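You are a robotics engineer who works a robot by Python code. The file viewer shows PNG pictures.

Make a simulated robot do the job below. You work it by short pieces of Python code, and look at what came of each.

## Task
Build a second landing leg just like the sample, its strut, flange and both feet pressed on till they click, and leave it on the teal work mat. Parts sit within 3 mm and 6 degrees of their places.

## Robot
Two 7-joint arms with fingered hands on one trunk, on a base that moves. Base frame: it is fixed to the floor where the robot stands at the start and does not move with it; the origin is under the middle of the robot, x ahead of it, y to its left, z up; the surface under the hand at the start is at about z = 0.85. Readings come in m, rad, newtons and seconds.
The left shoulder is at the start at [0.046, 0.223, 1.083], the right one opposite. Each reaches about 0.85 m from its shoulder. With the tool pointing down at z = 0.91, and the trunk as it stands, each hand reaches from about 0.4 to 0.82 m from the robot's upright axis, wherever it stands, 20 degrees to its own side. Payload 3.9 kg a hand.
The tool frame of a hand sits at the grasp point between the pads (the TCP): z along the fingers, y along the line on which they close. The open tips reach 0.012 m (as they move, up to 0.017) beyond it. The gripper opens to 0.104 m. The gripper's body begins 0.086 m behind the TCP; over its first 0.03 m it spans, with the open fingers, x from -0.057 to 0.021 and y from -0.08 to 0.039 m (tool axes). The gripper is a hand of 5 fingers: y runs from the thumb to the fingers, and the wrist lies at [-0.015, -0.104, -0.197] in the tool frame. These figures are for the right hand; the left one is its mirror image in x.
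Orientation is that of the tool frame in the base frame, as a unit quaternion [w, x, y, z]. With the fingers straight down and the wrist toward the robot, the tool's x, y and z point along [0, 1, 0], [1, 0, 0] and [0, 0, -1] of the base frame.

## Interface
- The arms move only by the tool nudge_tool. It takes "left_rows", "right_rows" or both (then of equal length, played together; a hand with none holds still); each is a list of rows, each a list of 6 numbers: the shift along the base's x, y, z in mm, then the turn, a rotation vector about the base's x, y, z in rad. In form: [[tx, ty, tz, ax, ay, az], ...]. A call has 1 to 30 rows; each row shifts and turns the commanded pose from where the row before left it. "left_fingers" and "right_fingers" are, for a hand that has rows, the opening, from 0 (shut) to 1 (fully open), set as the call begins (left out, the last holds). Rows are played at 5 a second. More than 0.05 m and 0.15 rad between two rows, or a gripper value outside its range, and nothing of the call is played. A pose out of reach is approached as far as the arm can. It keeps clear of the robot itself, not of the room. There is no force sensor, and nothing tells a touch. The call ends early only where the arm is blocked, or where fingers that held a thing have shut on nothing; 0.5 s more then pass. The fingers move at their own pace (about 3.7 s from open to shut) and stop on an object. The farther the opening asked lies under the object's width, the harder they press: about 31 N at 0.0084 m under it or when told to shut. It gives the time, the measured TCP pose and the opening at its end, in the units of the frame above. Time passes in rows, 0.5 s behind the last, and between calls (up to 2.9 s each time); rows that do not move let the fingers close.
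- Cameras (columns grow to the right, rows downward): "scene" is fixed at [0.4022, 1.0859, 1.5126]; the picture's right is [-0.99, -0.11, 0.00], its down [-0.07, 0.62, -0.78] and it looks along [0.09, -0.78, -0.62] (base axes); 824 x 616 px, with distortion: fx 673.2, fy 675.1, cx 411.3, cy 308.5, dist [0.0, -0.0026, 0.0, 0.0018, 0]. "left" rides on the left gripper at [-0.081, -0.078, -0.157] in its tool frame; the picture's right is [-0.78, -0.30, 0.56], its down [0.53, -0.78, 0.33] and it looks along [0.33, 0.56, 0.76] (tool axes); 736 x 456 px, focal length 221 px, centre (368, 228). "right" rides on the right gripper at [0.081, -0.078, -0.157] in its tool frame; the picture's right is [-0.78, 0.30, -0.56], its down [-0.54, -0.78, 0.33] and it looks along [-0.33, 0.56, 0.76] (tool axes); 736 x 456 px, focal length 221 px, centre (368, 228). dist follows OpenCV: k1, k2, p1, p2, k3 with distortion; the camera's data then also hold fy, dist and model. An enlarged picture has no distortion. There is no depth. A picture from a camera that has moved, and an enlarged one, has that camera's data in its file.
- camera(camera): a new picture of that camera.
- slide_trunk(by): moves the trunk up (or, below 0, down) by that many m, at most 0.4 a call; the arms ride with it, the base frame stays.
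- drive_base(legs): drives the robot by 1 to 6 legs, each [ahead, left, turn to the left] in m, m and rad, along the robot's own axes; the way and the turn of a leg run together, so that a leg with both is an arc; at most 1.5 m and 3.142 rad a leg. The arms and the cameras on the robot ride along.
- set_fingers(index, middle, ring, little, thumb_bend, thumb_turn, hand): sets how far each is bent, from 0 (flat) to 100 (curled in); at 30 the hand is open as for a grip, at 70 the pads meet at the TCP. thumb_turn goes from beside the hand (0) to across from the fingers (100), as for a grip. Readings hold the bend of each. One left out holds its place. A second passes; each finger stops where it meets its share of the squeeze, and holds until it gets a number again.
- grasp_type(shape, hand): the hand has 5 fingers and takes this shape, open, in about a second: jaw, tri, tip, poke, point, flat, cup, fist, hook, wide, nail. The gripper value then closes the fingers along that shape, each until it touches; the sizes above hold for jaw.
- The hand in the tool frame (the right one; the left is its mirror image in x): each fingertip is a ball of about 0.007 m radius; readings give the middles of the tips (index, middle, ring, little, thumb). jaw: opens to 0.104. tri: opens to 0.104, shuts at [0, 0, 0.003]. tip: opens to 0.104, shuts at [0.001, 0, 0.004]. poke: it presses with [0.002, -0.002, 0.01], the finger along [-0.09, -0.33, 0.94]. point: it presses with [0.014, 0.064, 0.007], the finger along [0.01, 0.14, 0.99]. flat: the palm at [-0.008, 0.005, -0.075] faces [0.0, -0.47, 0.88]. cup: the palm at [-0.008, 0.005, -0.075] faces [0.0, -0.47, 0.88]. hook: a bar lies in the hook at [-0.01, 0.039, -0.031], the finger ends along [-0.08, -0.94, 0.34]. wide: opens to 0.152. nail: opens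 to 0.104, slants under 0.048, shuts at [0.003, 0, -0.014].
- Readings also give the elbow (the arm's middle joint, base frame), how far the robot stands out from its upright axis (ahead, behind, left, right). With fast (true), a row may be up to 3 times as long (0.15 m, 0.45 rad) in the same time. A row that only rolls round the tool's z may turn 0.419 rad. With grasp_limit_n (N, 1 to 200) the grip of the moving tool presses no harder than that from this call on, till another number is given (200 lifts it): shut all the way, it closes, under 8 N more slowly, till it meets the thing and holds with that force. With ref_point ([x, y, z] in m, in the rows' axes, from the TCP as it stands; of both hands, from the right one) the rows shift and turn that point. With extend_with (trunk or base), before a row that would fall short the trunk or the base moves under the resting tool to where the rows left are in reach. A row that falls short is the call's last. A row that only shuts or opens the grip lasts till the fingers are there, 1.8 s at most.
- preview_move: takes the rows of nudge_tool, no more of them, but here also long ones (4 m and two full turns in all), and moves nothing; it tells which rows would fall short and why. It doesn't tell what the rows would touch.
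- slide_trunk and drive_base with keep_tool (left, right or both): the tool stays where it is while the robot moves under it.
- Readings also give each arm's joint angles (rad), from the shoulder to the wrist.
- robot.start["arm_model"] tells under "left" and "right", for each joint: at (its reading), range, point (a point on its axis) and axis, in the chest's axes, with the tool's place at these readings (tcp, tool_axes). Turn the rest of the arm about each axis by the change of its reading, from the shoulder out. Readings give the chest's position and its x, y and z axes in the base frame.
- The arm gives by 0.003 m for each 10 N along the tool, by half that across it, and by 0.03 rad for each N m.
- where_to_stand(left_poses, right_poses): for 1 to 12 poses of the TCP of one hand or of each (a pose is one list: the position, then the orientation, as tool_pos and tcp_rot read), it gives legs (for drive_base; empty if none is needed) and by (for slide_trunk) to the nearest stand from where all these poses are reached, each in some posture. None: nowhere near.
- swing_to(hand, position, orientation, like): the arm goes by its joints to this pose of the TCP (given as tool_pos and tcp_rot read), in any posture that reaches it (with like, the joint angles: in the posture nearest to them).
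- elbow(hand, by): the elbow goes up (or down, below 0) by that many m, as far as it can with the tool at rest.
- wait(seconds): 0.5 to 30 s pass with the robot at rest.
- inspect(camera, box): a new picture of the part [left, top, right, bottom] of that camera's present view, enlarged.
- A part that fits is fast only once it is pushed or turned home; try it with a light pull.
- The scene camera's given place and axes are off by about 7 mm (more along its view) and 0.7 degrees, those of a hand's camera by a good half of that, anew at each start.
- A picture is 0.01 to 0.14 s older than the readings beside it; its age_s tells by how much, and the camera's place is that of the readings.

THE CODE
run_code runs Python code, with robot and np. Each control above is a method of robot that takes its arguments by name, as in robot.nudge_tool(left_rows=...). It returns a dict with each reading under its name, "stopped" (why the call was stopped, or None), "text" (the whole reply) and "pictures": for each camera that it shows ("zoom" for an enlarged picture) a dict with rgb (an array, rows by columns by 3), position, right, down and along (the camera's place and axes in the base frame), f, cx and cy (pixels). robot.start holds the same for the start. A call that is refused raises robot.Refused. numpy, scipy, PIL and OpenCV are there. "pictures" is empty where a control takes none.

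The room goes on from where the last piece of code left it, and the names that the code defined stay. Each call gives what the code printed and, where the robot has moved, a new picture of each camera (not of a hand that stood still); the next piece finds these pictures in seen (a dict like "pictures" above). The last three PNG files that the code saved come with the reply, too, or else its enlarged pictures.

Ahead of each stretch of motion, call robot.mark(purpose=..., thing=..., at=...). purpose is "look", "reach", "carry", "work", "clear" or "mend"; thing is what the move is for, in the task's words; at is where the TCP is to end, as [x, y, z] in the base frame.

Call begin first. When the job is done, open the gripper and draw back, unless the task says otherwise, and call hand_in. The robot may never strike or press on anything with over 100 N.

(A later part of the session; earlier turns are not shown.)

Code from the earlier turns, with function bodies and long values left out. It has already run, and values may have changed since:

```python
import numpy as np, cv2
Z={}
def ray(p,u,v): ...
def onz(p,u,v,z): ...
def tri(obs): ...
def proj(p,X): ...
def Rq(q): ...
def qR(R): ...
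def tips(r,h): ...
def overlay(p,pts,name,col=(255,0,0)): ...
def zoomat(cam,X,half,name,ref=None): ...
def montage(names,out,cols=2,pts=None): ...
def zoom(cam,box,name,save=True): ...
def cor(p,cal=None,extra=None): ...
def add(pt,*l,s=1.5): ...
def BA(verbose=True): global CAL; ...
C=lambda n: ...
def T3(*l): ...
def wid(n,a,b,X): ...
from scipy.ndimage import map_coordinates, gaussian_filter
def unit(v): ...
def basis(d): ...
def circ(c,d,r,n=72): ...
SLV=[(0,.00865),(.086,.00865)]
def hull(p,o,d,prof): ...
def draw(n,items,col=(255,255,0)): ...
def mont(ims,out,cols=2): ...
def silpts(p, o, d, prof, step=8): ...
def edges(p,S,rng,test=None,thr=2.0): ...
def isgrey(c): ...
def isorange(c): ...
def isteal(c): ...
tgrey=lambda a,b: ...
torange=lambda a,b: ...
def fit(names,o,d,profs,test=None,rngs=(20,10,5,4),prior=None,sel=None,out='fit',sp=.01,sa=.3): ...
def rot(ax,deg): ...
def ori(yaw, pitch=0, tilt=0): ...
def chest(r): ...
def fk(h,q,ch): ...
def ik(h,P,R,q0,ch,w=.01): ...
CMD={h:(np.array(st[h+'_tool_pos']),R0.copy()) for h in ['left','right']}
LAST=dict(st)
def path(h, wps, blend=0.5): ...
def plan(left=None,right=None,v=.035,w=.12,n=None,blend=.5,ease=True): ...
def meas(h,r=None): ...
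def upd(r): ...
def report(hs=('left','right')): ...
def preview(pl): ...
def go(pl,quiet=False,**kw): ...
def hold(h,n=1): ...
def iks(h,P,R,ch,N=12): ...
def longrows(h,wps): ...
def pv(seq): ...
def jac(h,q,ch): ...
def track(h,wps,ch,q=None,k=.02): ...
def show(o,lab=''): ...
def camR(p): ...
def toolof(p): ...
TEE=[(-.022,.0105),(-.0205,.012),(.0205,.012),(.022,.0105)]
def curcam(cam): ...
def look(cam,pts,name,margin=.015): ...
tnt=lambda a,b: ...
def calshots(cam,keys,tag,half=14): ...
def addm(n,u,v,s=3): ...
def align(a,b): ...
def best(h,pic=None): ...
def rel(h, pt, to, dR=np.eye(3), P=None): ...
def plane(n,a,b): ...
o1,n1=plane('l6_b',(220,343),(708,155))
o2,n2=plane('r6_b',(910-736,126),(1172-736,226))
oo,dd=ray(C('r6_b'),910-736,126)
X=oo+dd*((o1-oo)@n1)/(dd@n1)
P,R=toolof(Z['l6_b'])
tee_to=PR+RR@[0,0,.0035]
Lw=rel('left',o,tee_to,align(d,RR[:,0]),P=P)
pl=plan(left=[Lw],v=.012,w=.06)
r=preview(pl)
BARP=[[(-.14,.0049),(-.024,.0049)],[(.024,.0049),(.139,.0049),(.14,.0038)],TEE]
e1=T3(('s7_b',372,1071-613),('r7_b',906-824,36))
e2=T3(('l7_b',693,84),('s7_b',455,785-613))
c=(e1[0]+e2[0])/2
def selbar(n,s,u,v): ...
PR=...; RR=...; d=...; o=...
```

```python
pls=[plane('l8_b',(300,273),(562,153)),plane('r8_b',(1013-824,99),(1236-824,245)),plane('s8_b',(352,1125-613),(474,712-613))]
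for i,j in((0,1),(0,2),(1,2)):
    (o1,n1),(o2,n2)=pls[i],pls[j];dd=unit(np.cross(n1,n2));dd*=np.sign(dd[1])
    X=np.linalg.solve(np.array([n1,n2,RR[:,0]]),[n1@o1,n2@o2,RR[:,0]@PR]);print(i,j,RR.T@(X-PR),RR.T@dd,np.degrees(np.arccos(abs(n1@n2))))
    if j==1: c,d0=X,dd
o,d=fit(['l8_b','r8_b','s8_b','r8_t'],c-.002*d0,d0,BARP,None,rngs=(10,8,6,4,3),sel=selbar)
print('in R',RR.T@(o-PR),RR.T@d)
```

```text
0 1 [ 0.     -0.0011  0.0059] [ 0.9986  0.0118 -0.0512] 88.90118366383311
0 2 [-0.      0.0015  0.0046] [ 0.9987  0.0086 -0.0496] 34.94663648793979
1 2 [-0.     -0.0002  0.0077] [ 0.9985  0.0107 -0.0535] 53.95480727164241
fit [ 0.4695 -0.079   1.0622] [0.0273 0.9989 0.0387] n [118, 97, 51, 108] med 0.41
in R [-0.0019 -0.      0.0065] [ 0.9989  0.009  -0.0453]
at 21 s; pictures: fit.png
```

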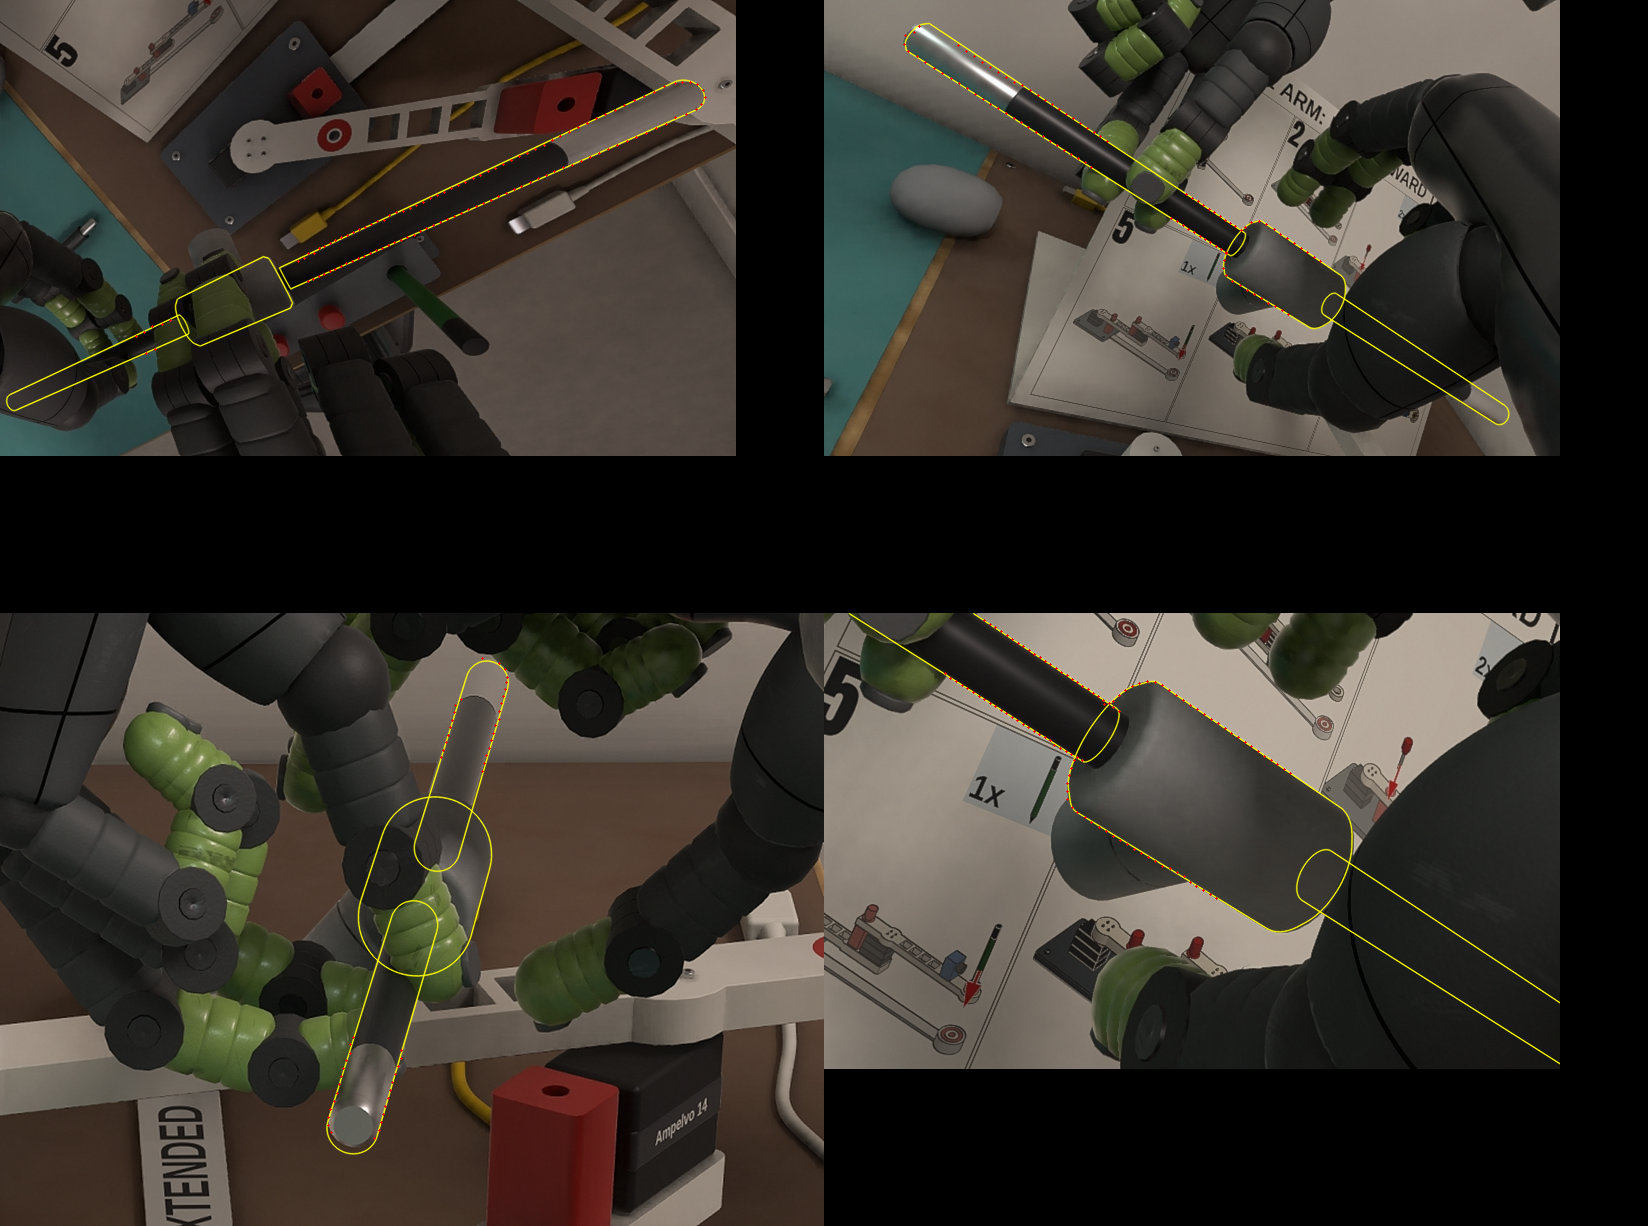

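```python
Rw=rel('right',PR+RR@[0,0,.003],o,P=PR)
robot.mark(purpose='reach',thing='crossbar',at=Rw[0].tolist())
pl=plan(right=[Rw],n=2)
def cat(*pls):
    out={}
    for h in pls[0]:
        out[h]=dict(P=np.concatenate([pls[0][h]['P']]+[p[h]['P'][1:] for p in pls[1:]]),R=np.concatenate([pls[0][h]['R']]+[p[h]['R'][1:] for p in pls[1:]]),rows=np.concatenate([p[h]['rows'] for p in pls]))
    return out
def padz(pl,after=0,before=0):
    return {h:dict(P=np.concatenate([d['P'][:1]]*before+[d['P']]+[d['P'][-1:]]*after),R=np.concatenate([d['R'][:1]]*before+[d['R']]+[d['R'][-1:]]*after),rows=np.r_[np.zeros((before,6)),d['rows'],np.zeros((after,6))]) for h,d in pl.items()}
go(padz(pl,5),right_fingers=.125);print(LAST['right_fingertips'],LAST['left_fingertips'])
PR,RR=meas('right');c=PR+RR@[0,0,.003]
def barshots(k,c,d,cams=('left','right','scene')):
    ns=[]
    for cam in cams: n='%s%s_b'%(cam[0],k);look(cam,[c-.14*d,c+.14*d],n,.02);ns.append(n)
    look('right',c,'r%s_t'%k,.05);return ns+['r%s_t'%k]
ns=barshots(9,c,d)
o,d=fit(ns,c,d,BARP,None,rngs=(14,10,8,6,4,3),sel=selbar)
PR,RR=toolof(Z[ns[-1]]);print('in R',RR.T@(o-PR),RR.T@d)
```

```text
t 22.9 stopped None
right [ 0.4653 -0.078   1.0657] err mm [-1.1 -1.8  1.1] deg [-0.12  0.42  0.17] w 0.0113 bend [66.0, 66.0, 95.0, 96.0, 66.0, 100.0] q [ 2.04  0.38 -2.18  2.35 -2.79  1.73 -0.93] elb [ 0.3  -0.33  1.31]
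[[0.0094, 0.012, 0.004], [-0.0087, 0.0116, 0.0035], [-0.0246, -0.0076, -0.0566], [-0.0362, -0.0079, -0.0621], [-0.0001, -0.0125, 0.0023]] [[-0.0086, 0.008, 0.0038], [0.0068, 0.0058, 0.0032], [0.0258, -0.0039, -0.0661], [0.0371, -0.0054, -0.0699], [-0.0028, -0.0108, 0.0032]]
fit [ 0.4661 -0.0784  1.0638] [ 0.0334  0.9994 -0.0079] n [58, 42, 12, 35] med 1.03
in R [-0.0003 -0.0011 -0.0005] [ 0.9998 -0.0176 -0.0059]
at 23 s; pictures: scene, right, fit.png
```

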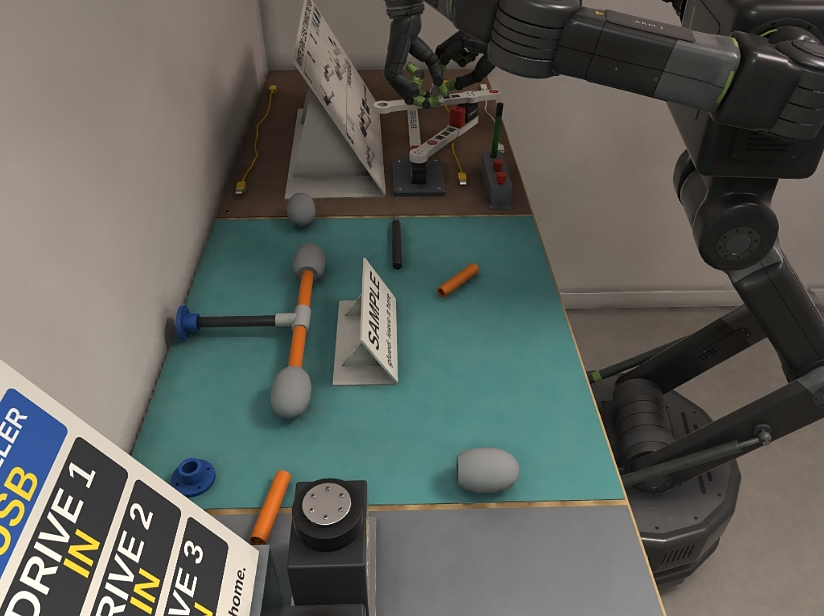

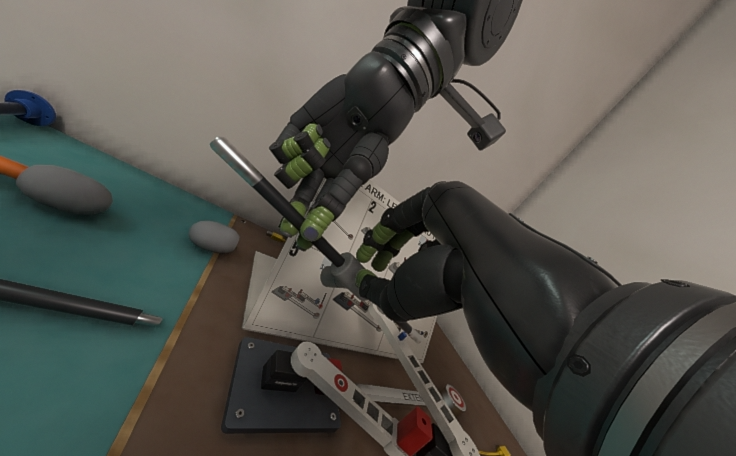

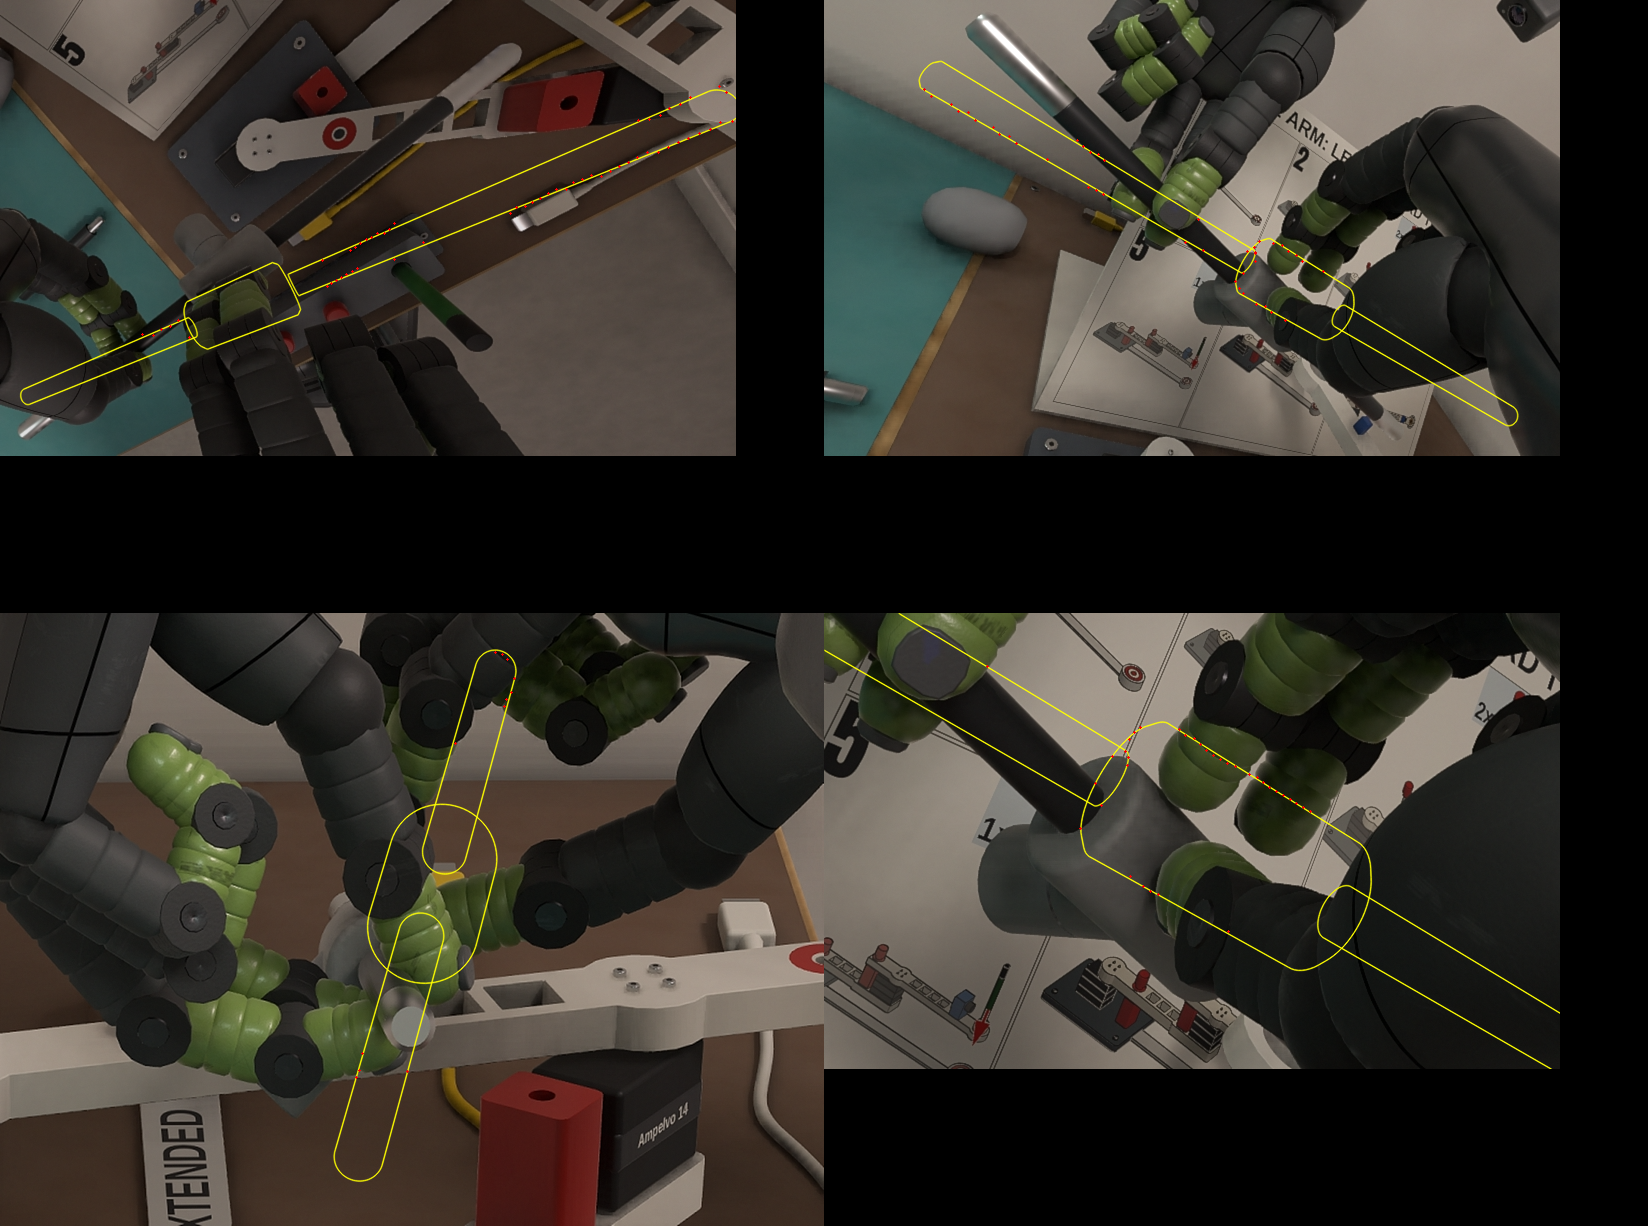

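```python
robot.mark(purpose='mend',thing='crossbar',at=CMD['right'][0].tolist())
ims=[]
for i in range(4):
    r=upd(robot.wait(seconds=.5));print(r['t'],r['left_gripper_width'],r['left_bend'],[r['left_fingertips'][k] for k in (0,1,4)],r['right_gripper_width'])
    ims.append(robot.camera(camera='right')['pictures']['right']['rgb'][100:400,170:520])
mont(ims,'m',4)
```

```text
23.4 0.0016 [69.0, 70.0, 100.0, 100.0, 67.0, 100.0] [[-0.0086, 0.008, 0.0038], [0.0068, 0.0058, 0.0032], [-0.0028, -0.0108, 0.0032]] 0.0121
23.9 0.0016 [69.0, 70.0, 100.0, 100.0, 67.0, 100.0] [[-0.0086, 0.008, 0.0038], [0.0068, 0.0058, 0.0032], [-0.0028, -0.0108, 0.0032]] 0.0124
24.4 0.0016 [69.0, 70.0, 100.0, 100.0, 67.0, 100.0] [[-0.0086, 0.008, 0.0038], [0.006, 0.0062, 0.0032], [-0.0014, -0.0109, 0.0028]] 0.0124
24.9 0.0016 [69.0, 70.0, 100.0, 100.0, 67.0, 100.0] [[-0.0086, 0.008, 0.0038], [0.006, 0.0062, 0.0032], [-0.0014, -0.0109, 0.0028]] 0.0124
at 25 s; pictures: scene, m.png
```

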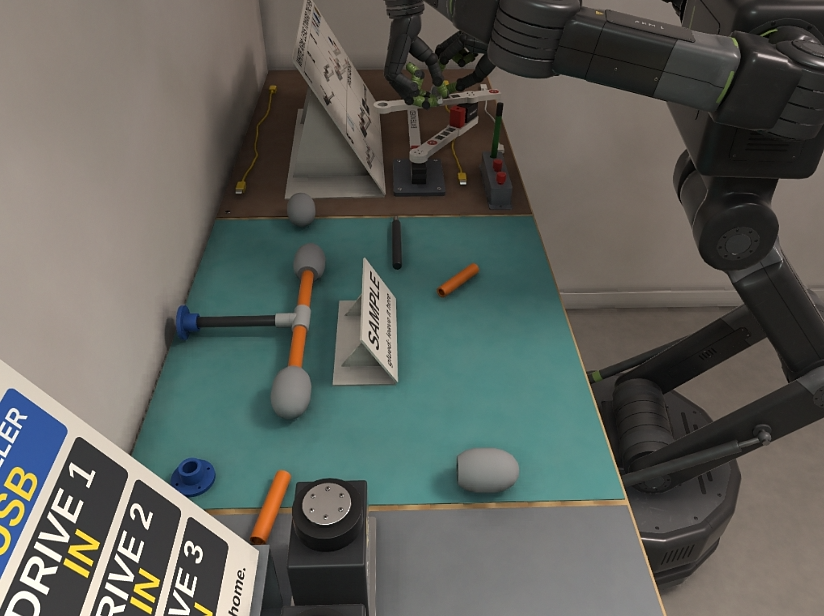

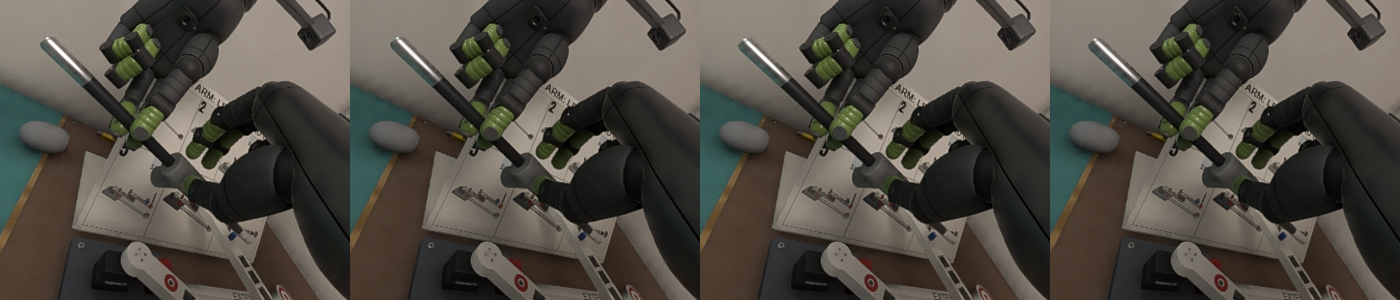

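```python
go(hold('right',1),right_fingers=.42)
print(LAST['left_gripper_width'],LAST['left_bend'],[LAST['left_fingertips'][k] for k in (0,1,4)])
pls=[plane('l9_b',(283,232),(441,107)),plane('r9_b',(1063-824,107),(1240-824,274))]
(o1,n1),(o2,n2)=pls;dd=unit(np.cross(n1,n2));dd*=np.sign(dd[1])
oo,d2=ray(C('r9_b'),1063-824,107);X=oo+d2*((o1-oo)@n1)/(d2@n1);c=X-.109*dd
o9,d9=fit(['l9_b','r9_b','r9_t'],c,dd,BARP,None,rngs=(10,8,6,4,3),sel=selbar,out=None)
ns=barshots(10,o9,d9,('left','right'))
o,d=fit(ns,o9,d9,BARP,None,rngs=(14,10,8,6,4,3),sel=selbar)
PR,RR=toolof(Z[ns[-1]]);P,R=toolof(Z[ns[0]]);print('in R',RR.T@(o-PR),RR.T@d,'in L',R.T@(o-P),R.T@d,R.T@(o+.063*d-P))
```

```text
t 25.9 stopped None
right [ 0.4653 -0.0779  1.0658] err mm [-1.1 -1.7  1.2] deg [-0.12  0.42  0.17] w 0.0427 bend [53.0, 53.0, 95.0, 96.0, 54.0, 100.0] q [ 2.04  0.38 -2.18  2.35 -2.79  1.73 -0.93] elb [ 0.3  -0.33  1.31]
0.002 [70.0, 70.0, 100.0, 100.0, 67.0, 100.0] [[-0.008, 0.0081, 0.0038], [0.0078, 0.0071, 0.0033], [-0.0005, -0.01, 0.0015]]
fit [ 0.4774 -0.078   1.0466] [-0.1159  0.9504  0.2887] n [88, 91, 98] med 0.4
fit [ 0.4766 -0.0784  1.047 ] [-0.1152  0.9527  0.2813] n [45, 88, 105] med 0.49
in R [ 0.0002 -0.0045  0.0191] [ 0.9455  0.0661 -0.3189] in L [-0.0645  0.0076  0.0055] [ 0.9873 -0.1459 -0.0627] [-0.0023 -0.0016  0.0015]
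at 26 s; pictures: scene, right, fit.png
```

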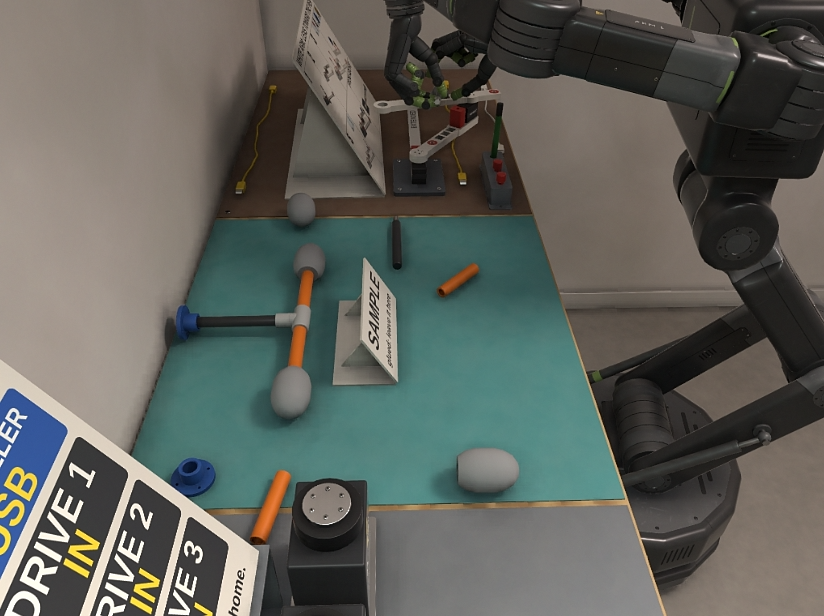

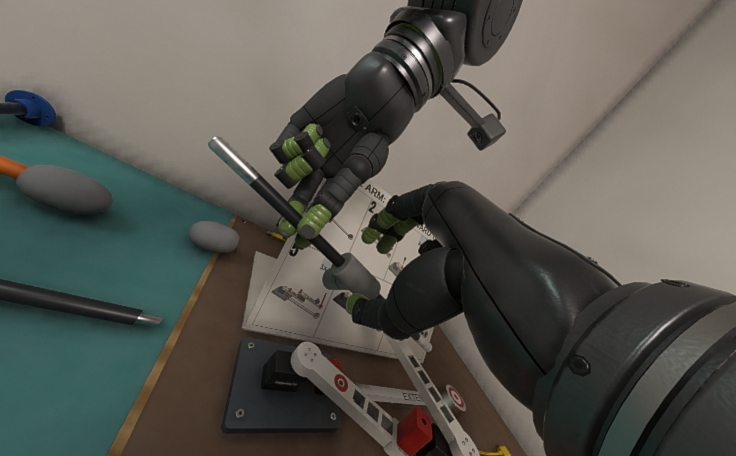

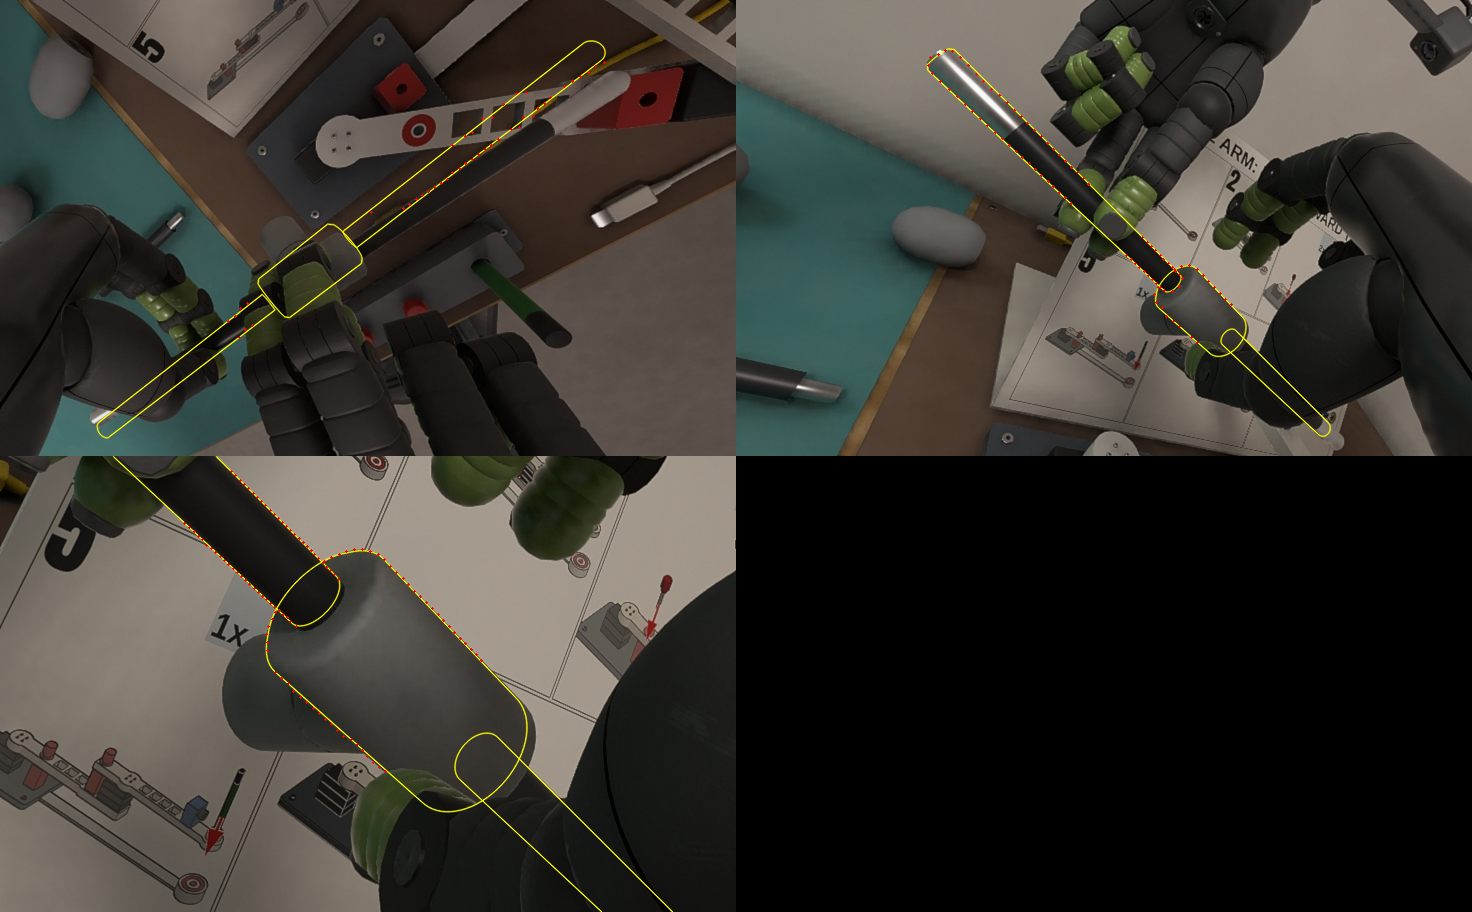

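```python
def score(n,o,d,profs,sel,p=None):
    p=p or C(n);g=Z[n].get('_gm')
    if g is None:
        f=gaussian_filter(Z[n]['rgb'].astype(np.float32),(1.5,1.5,0));g=Z[n]['_gm']=(np.gradient(f,axis=1),np.gradient(f,axis=0))
    tot=[]
    for pr in profs:
        (s0,r0),(s1,r1)=pr[0],pr[-1];r=max(x[1] for x in pr);ss=np.array([s for s in np.linspace(s0,s1,40) if sel(n,s,0,0)])
        if not len(ss): continue
        w=p['position']-o;w=w-d*(w@d);D=np.linalg.norm(w);w/=D;e=np.cross(d,w);v=[]
        for sg in(1,-1):
            U=proj(p,o+np.outer(ss,d)+r*(w*r/D+sg*e*np.sqrt(1-(r/D)**2)));t=unit(np.diff(proj(p,np.array([o,o+.01*d])),axis=0)[0])
            H,W=g[0].shape[:2];ok=(U[:,0]>0)&(U[:,0]<W-1)&(U[:,1]>0)&(U[:,1]<H-1);I=np.clip(np.round(U).astype(int),0,[W-1,H-1])
            v.append(ok*np.minimum(np.linalg.norm(g[0][I[:,1],I[:,0]]*t[1]-g[1][I[:,1],I[:,0]]*t[0],axis=1),4))
        tot.append(np.sqrt(v[0]*v[1]))
    return np.concatenate(tot).mean()
def coarse(ns,o,d,profs,sel,piv,ang=20,step=.6):
    e,f=basis(d);b=(-1,);P={n:C(n) for n in ns}
    for x in np.radians(np.arange(-ang,ang+.01,step)):
        for y in np.radians(np.arange(-ang,ang+.01,step)):
            d2=unit(d+x*e+y*f);o2=o+piv*d-piv*d2;s=sum(score(n,o2,d2,profs,sel,P[n]) for n in ns)
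            if s>b[0]: b=(s,o2,d2)
    return b[1],b[2]
def measbar(k,o,d):
    ns=barshots(k,o,d,('left','right'))
    o,d=coarse(ns[:2],o,d,BARP[:2],selbar,.063,9,.6)
    o,d=fit(ns,o,d,BARP,None,rngs=(10,8,6,4,3),sel=selbar)
    PR,RR=toolof(Z[ns[-1]]);P,R=toolof(Z[ns[0]]);print('in R',RR.T@(o-PR),RR.T@d,'in L',R.T@(o-P),R.T@d,R.T@(o+.063*d-P))
    return o,d,PR,RR
o,d,PR,RR=measbar(10,o,d)
upd(robot.wait(seconds=1))
o,d,PR,RR=measbar(11,o,d)
Rw=rel('right',PR+RR@[0,0,.0005],o,align(RR[:,0],d),P=PR)
pl=plan(right=[Rw],v=.012,w=.1);r=preview(pl);show(track('right',[Rw],chest(LAST)))
```

```text
fit [ 0.4728 -0.079   1.0481] [-0.0391  0.965   0.2592] n [84, 87, 108] med 0.36
in R [-0.0005 -0.0066  0.0158] [ 0.9617  0.1076 -0.2522] in L [-0.0647  0.004   0.0074] [ 0.992  -0.0755 -0.101 ] [-0.0022 -0.0007  0.001 ]
fit [ 0.473  -0.0777  1.0491] [-0.0309  0.969   0.2453] n [95, 83, 104] med 0.39
in R [ 0.0008 -0.0057  0.0152] [ 0.966   0.1043 -0.2365] in L [-0.0633  0.0036  0.0067] [ 0.9935 -0.0595 -0.097 ] [-0.0007 -0.0001  0.0006]
5 rows: every row is in reach
right fingertips at the last pose, as now bent (base frame): [[0.495, -0.071, 1.069], [0.496, -0.089, 1.065], [0.43, -0.111, 1.08], [0.425, -0.123, 1.081], [0.452, -0.072, 1.03]]
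 [ 2.08  0.4  -2.36  2.37 -2.86  1.59 -0.59] err 27 elb [ 0.3  -0.34  1.32] wr [ 0.26 -0.12  1.12] m 0.00
at 27 s; pictures: scene, fit.png
```

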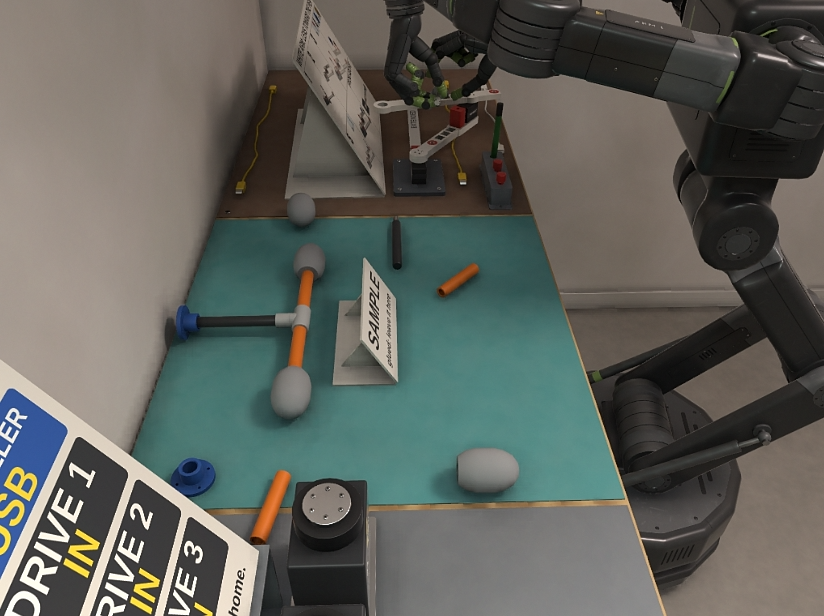

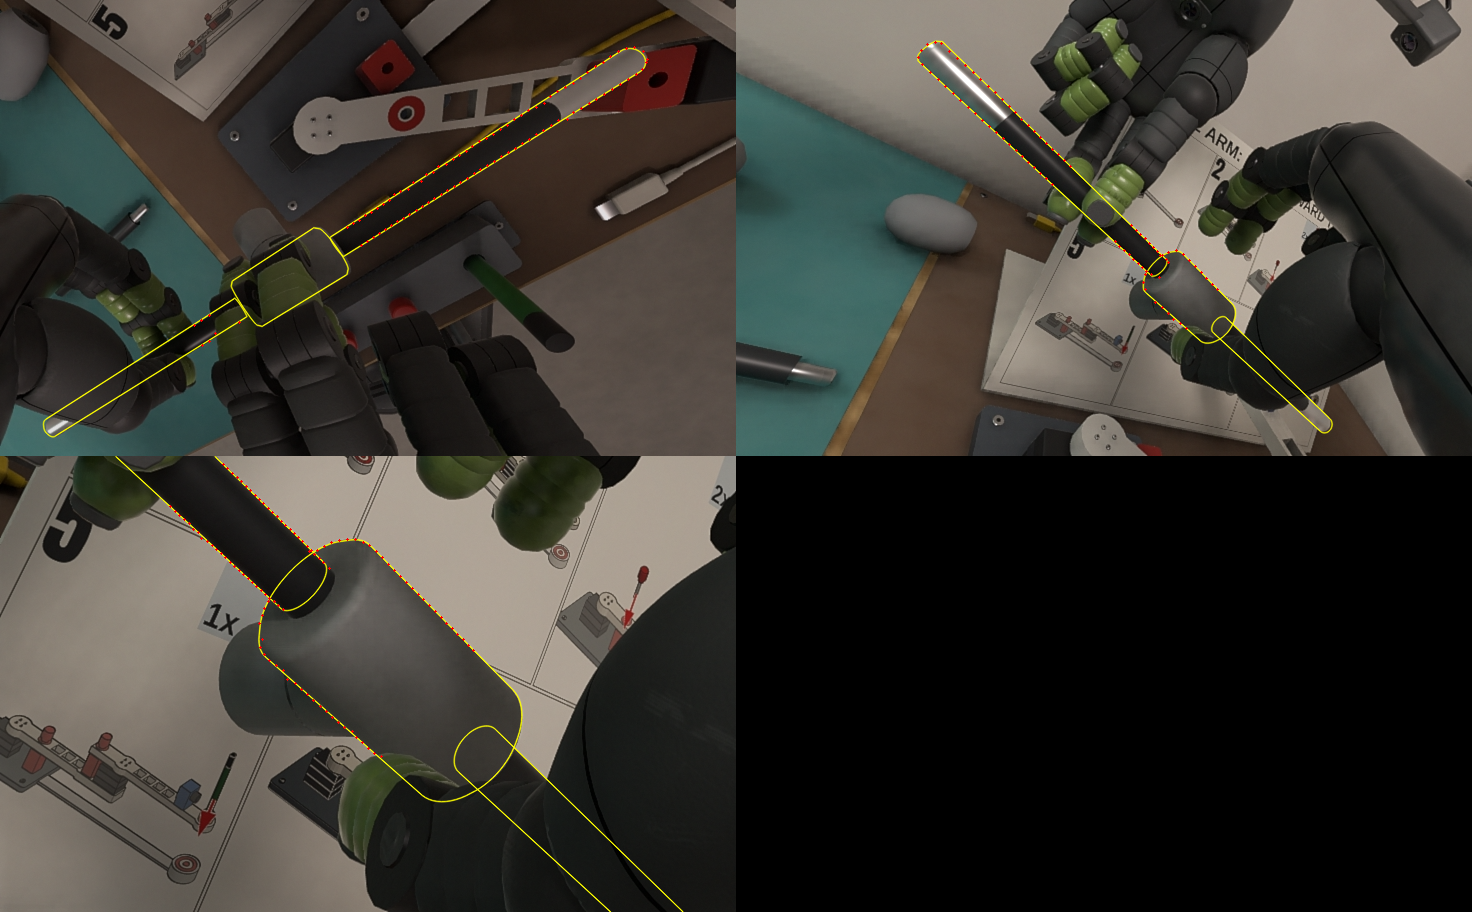

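```python
Rw=rel('right',PR+RR@[0,0,.0005],o,rot(d,6)@align(RR[:,0],d),P=PR)
robot.mark(purpose='mend',thing='crossbar',at=Rw[0].tolist())
pl=plan(right=[Rw],v=.012,w=.1);r=preview(pl);show(track('right',[Rw],chest(LAST)))
if 'every row' in r['text']:
    go(pl);o,d,PR,RR=measbar(12,o,d)
```

```text
5 rows: every row is in reach
right fingertips at the last pose, as now bent (base frame): [[0.497, -0.071, 1.067], [0.498, -0.088, 1.062], [0.434, -0.112, 1.084], [0.43, -0.124, 1.086], [0.45, -0.073, 1.032]]
 [ 1.99  0.55 -2.19  2.36 -2.86  1.47 -0.81] err 12 elb [ 0.29 -0.38  1.29] wr [ 0.27 -0.12  1.14] m 0.00
t 28.4 stopped None
right [ 0.4718 -0.0763  1.0512] err mm [-0.2 -0.5  1.4] deg [0.01 0.26 0.3 ] w 0.0427 bend [53.0, 53.0, 95.0, 96.0, 54.0, 100.0] q [ 2.24  0.38 -2.44  2.37 -2.86  1.38 -0.52] elb [ 0.28 -0.33  1.36]
fit [ 0.4726 -0.0777  1.0496] [-0.0323  0.9691  0.2444] n [102, 97, 91] med 0.36
in R [-0.0004 -0.0004  0.0002] [ 1.     -0.0028  0.0014] in L [-0.0633  0.0031  0.0063] [ 0.9937 -0.0599 -0.0948] [-0.0007 -0.0006  0.0004]
at 28 s; pictures: scene, right, fit.png
```

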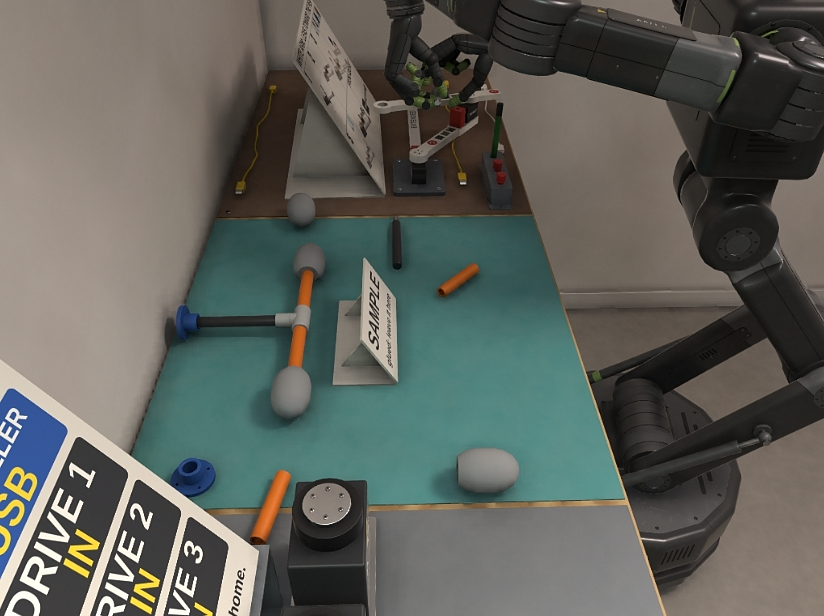

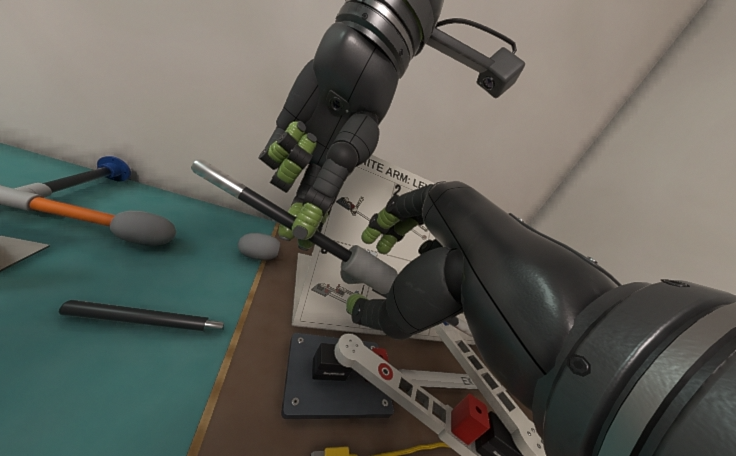

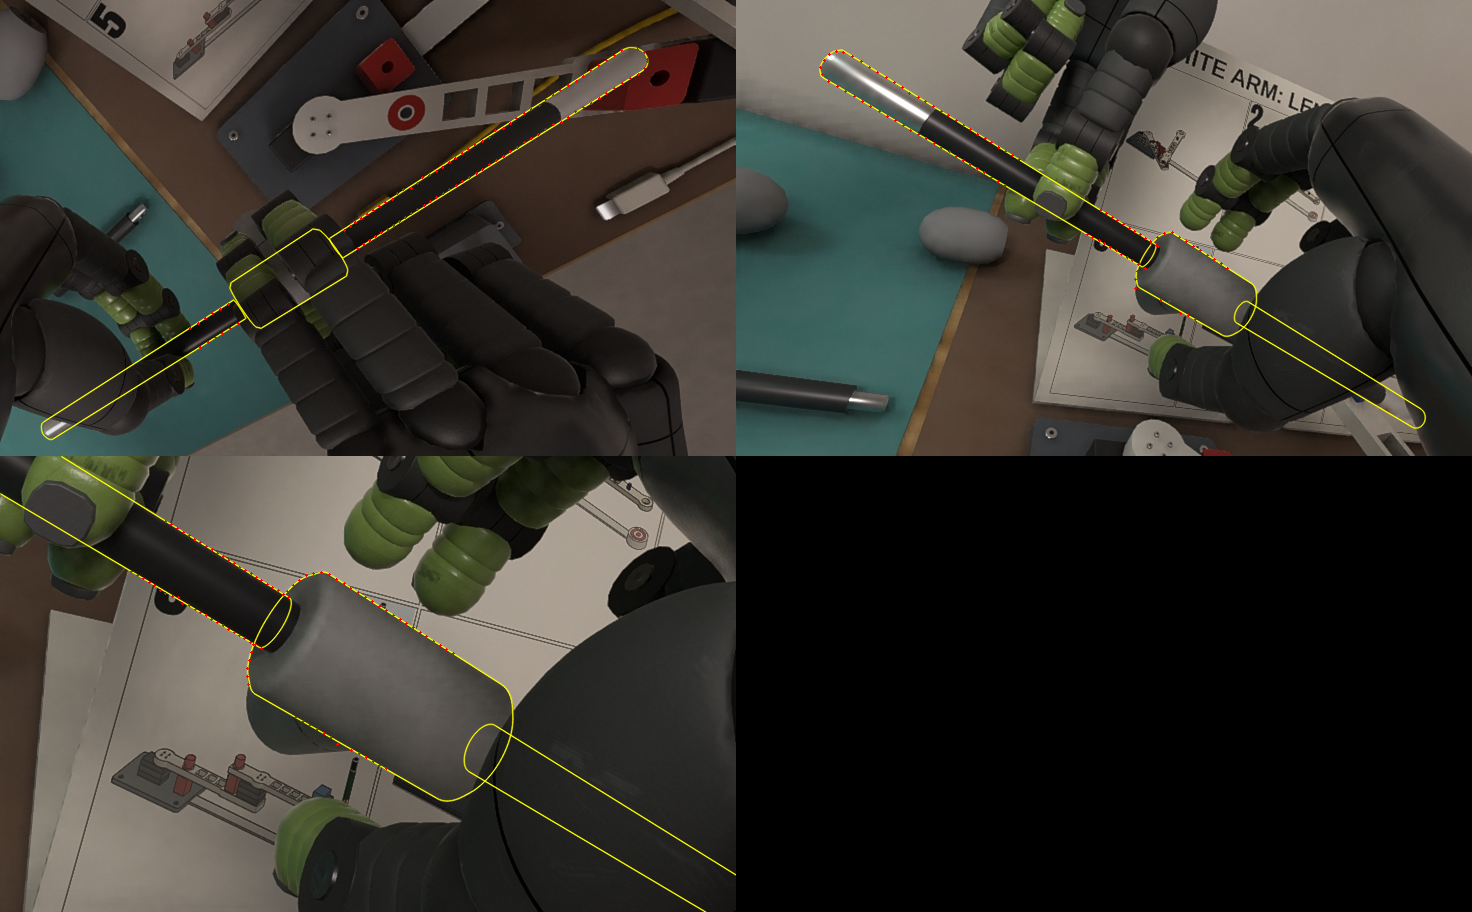

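```python
go(hold('right',1),right_fingers=.1);print([LAST['right_fingertips'][k] for k in (0,1,4)],LAST['left_gripper_width'])
o,d,PR,RR=measbar(13,o,d)
```

```text
t 29.8 stopped None
right [ 0.4715 -0.0758  1.051 ] err mm [-0.5  0.   1.2] deg [-0.19  0.09  0.38] w 0.0166 bend [63.0, 63.0, 99.0, 100.0, 62.0, 100.0] q [ 2.24  0.38 -2.44  2.37 -2.86  1.38 -0.52] elb [ 0.28 -0.33  1.36]
[[0.0088, 0.0153, 0.0039], [-0.0092, 0.0162, 0.0043], [-0.0009, -0.0169, 0.0021]] 0.0032
fit [ 0.4719 -0.0772  1.0514] [-0.0183  0.976   0.2172] n [103, 94, 88] med 0.35
in R [-0.0001  0.0002 -0.0015] [ 0.9995 -0.0057  0.0311] in L [-0.0633  0.0022  0.0067] [ 0.9959 -0.0318 -0.0844] [-0.0006  0.0002  0.0014]
at 30 s; pictures: scene, right, fit.png
```

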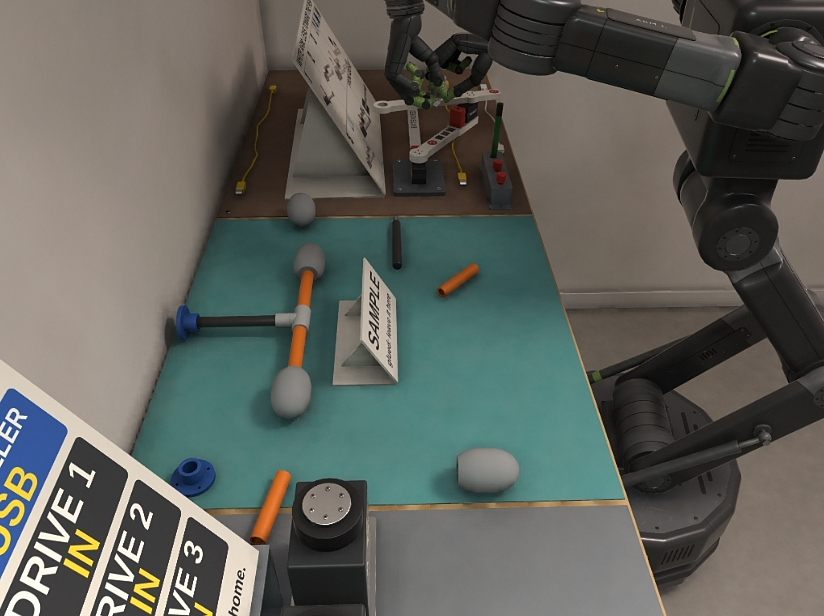

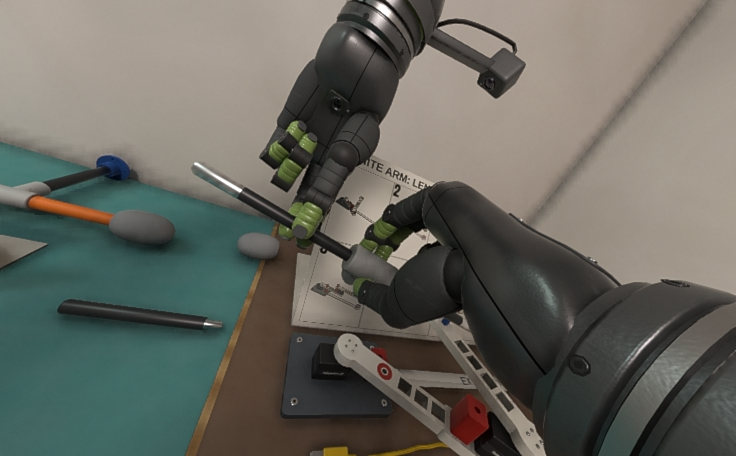

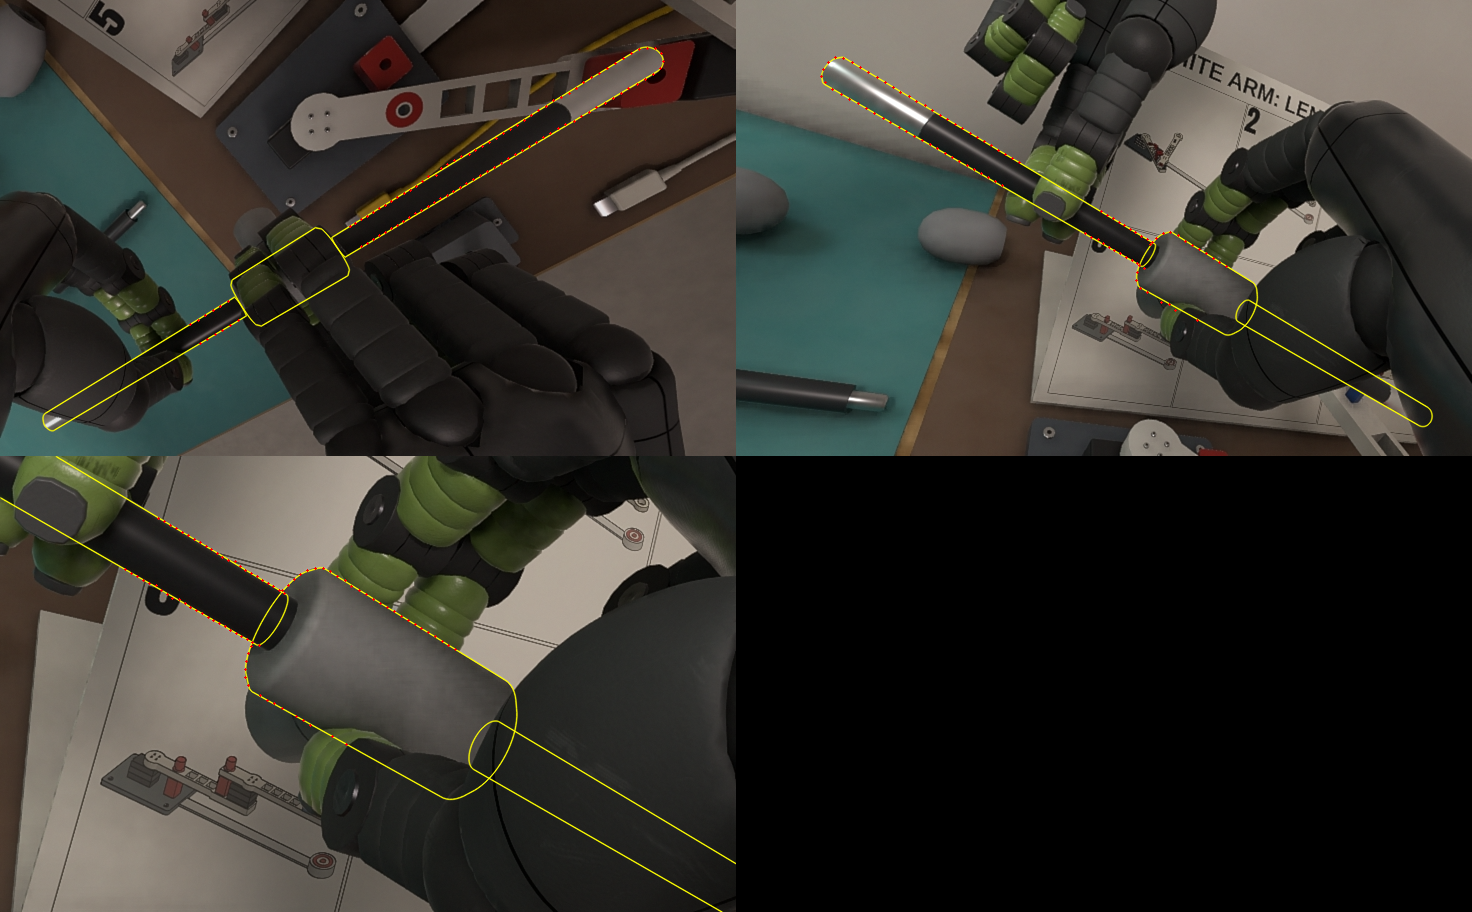

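```python
barR=(RR.T@(o-PR),RR.T@d)
A=onz(C('s_sl1'),209,460,.8587);B=onz(C('s_sl1'),626,160,.8587)
S1=fit(['s_sl1','r_parts','l_bar','l2_bar'],B,A-B,SLV,torange,rngs=(10,6,4),out=None)
def yawof(x): return np.degrees(np.arctan2(-x[0],x[1]))
y1=yawof(S1[1]);g1=S1[0]+.055*S1[1];print(y1,g1)
PL,RL=CMD['left'];w1=PL-.032*RL[:,2]+.01*d;w2=w1+.12*d
T2=np.array([.46,-.085,1.055]);RR2=rot([1,0,0],8)@ori(2,12);a2=RR2[:,0]
robot.mark(purpose='clear',thing='crossbar',at=w2.tolist())
pl=padz(plan(left=[(w1,RL),(w2,RL)],v=.03),before=3)
r=preview(pl)
if 'every row' in r['text']:
    go(pl,left_fingers=.36)
    robot.mark(purpose='reach',thing='sleeve',at=[float(g1[0]),float(g1[1]),.862])
    pl=plan(left=[([.46,.21,1.06],ori(-20,-15)),([g1[0],g1[1],.89],ori(y1))],right=[(T2,RR2)],v=.03,w=.11)
    r=preview(pl)
    if 'every row' in r['text']: go(pl)
```

```text
fit [0.3887 0.1794 0.8598] [ 0.5821  0.813  -0.0146] n [123, 57, 50, 72] med 0.49
-35.600409865518216 [0.4207 0.2242 0.859 ]
10 rows: every row is in reach
left fingertips at the last pose, as now bent (base frame): [[0.495, 0.109, 1.107], [0.494, 0.121, 1.11], [0.535, 0.132, 1.168], [0.536, 0.144, 1.173], [0.483, 0.11, 1.122]]
t 33.3 stopped None
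left [0.4928 0.1131 1.1162] err mm [2.  1.6 0.7] deg [-0.22 -0.28 -0.32] w 0.0392 bend [56.0, 56.0, 95.0, 96.0, 54.0, 100.0] q [ 1.93  0.27 -1.73  1.02  1.88 -1.88  0.81] elb [0.32 0.29 1.29]
14 rows: every row is in reach
left fingertips at the last pose, as now bent (base frame): [[0.438, 0.203, 0.886], [0.448, 0.217, 0.886], [0.431, 0.249, 0.945], [0.437, 0.259, 0.952], [0.4, 0.24, 0.887]]
right fingertips at the last pose, as now bent (base frame): [[0.476, -0.078, 1.057], [0.476, -0.093, 1.055], [0.443, -0.12, 1.115], [0.44, -0.133, 1.118], [0.444, -0.086, 1.051]]
t 37.2 stopped None
left [0.4242 0.224  0.8903] err mm [ 3.5 -0.2  0.3] deg [-0.26  0.25 -0.14] w 0.0392 bend [56.0, 56.0, 95.0, 96.0, 54.0, 100.0] q [ 1.52  1.18 -1.82  2.09  1.1  -0.71  0.47] elb [0.16 0.52 1.17]
right [ 0.4596 -0.0857  1.056 ] err mm [-0.4 -0.7  1. ] deg [-0.14  0.01  0.05] w 0.0167 bend [63.0, 63.0, 100.0, 100.0, 62.0, 100.0] q [ 2.31  0.58 -2.22  2.23 -2.21  1.   -1.2 ] elb [ 0.24 -0.39  1.36]
at 37 s; pictures: scene, right, left
```

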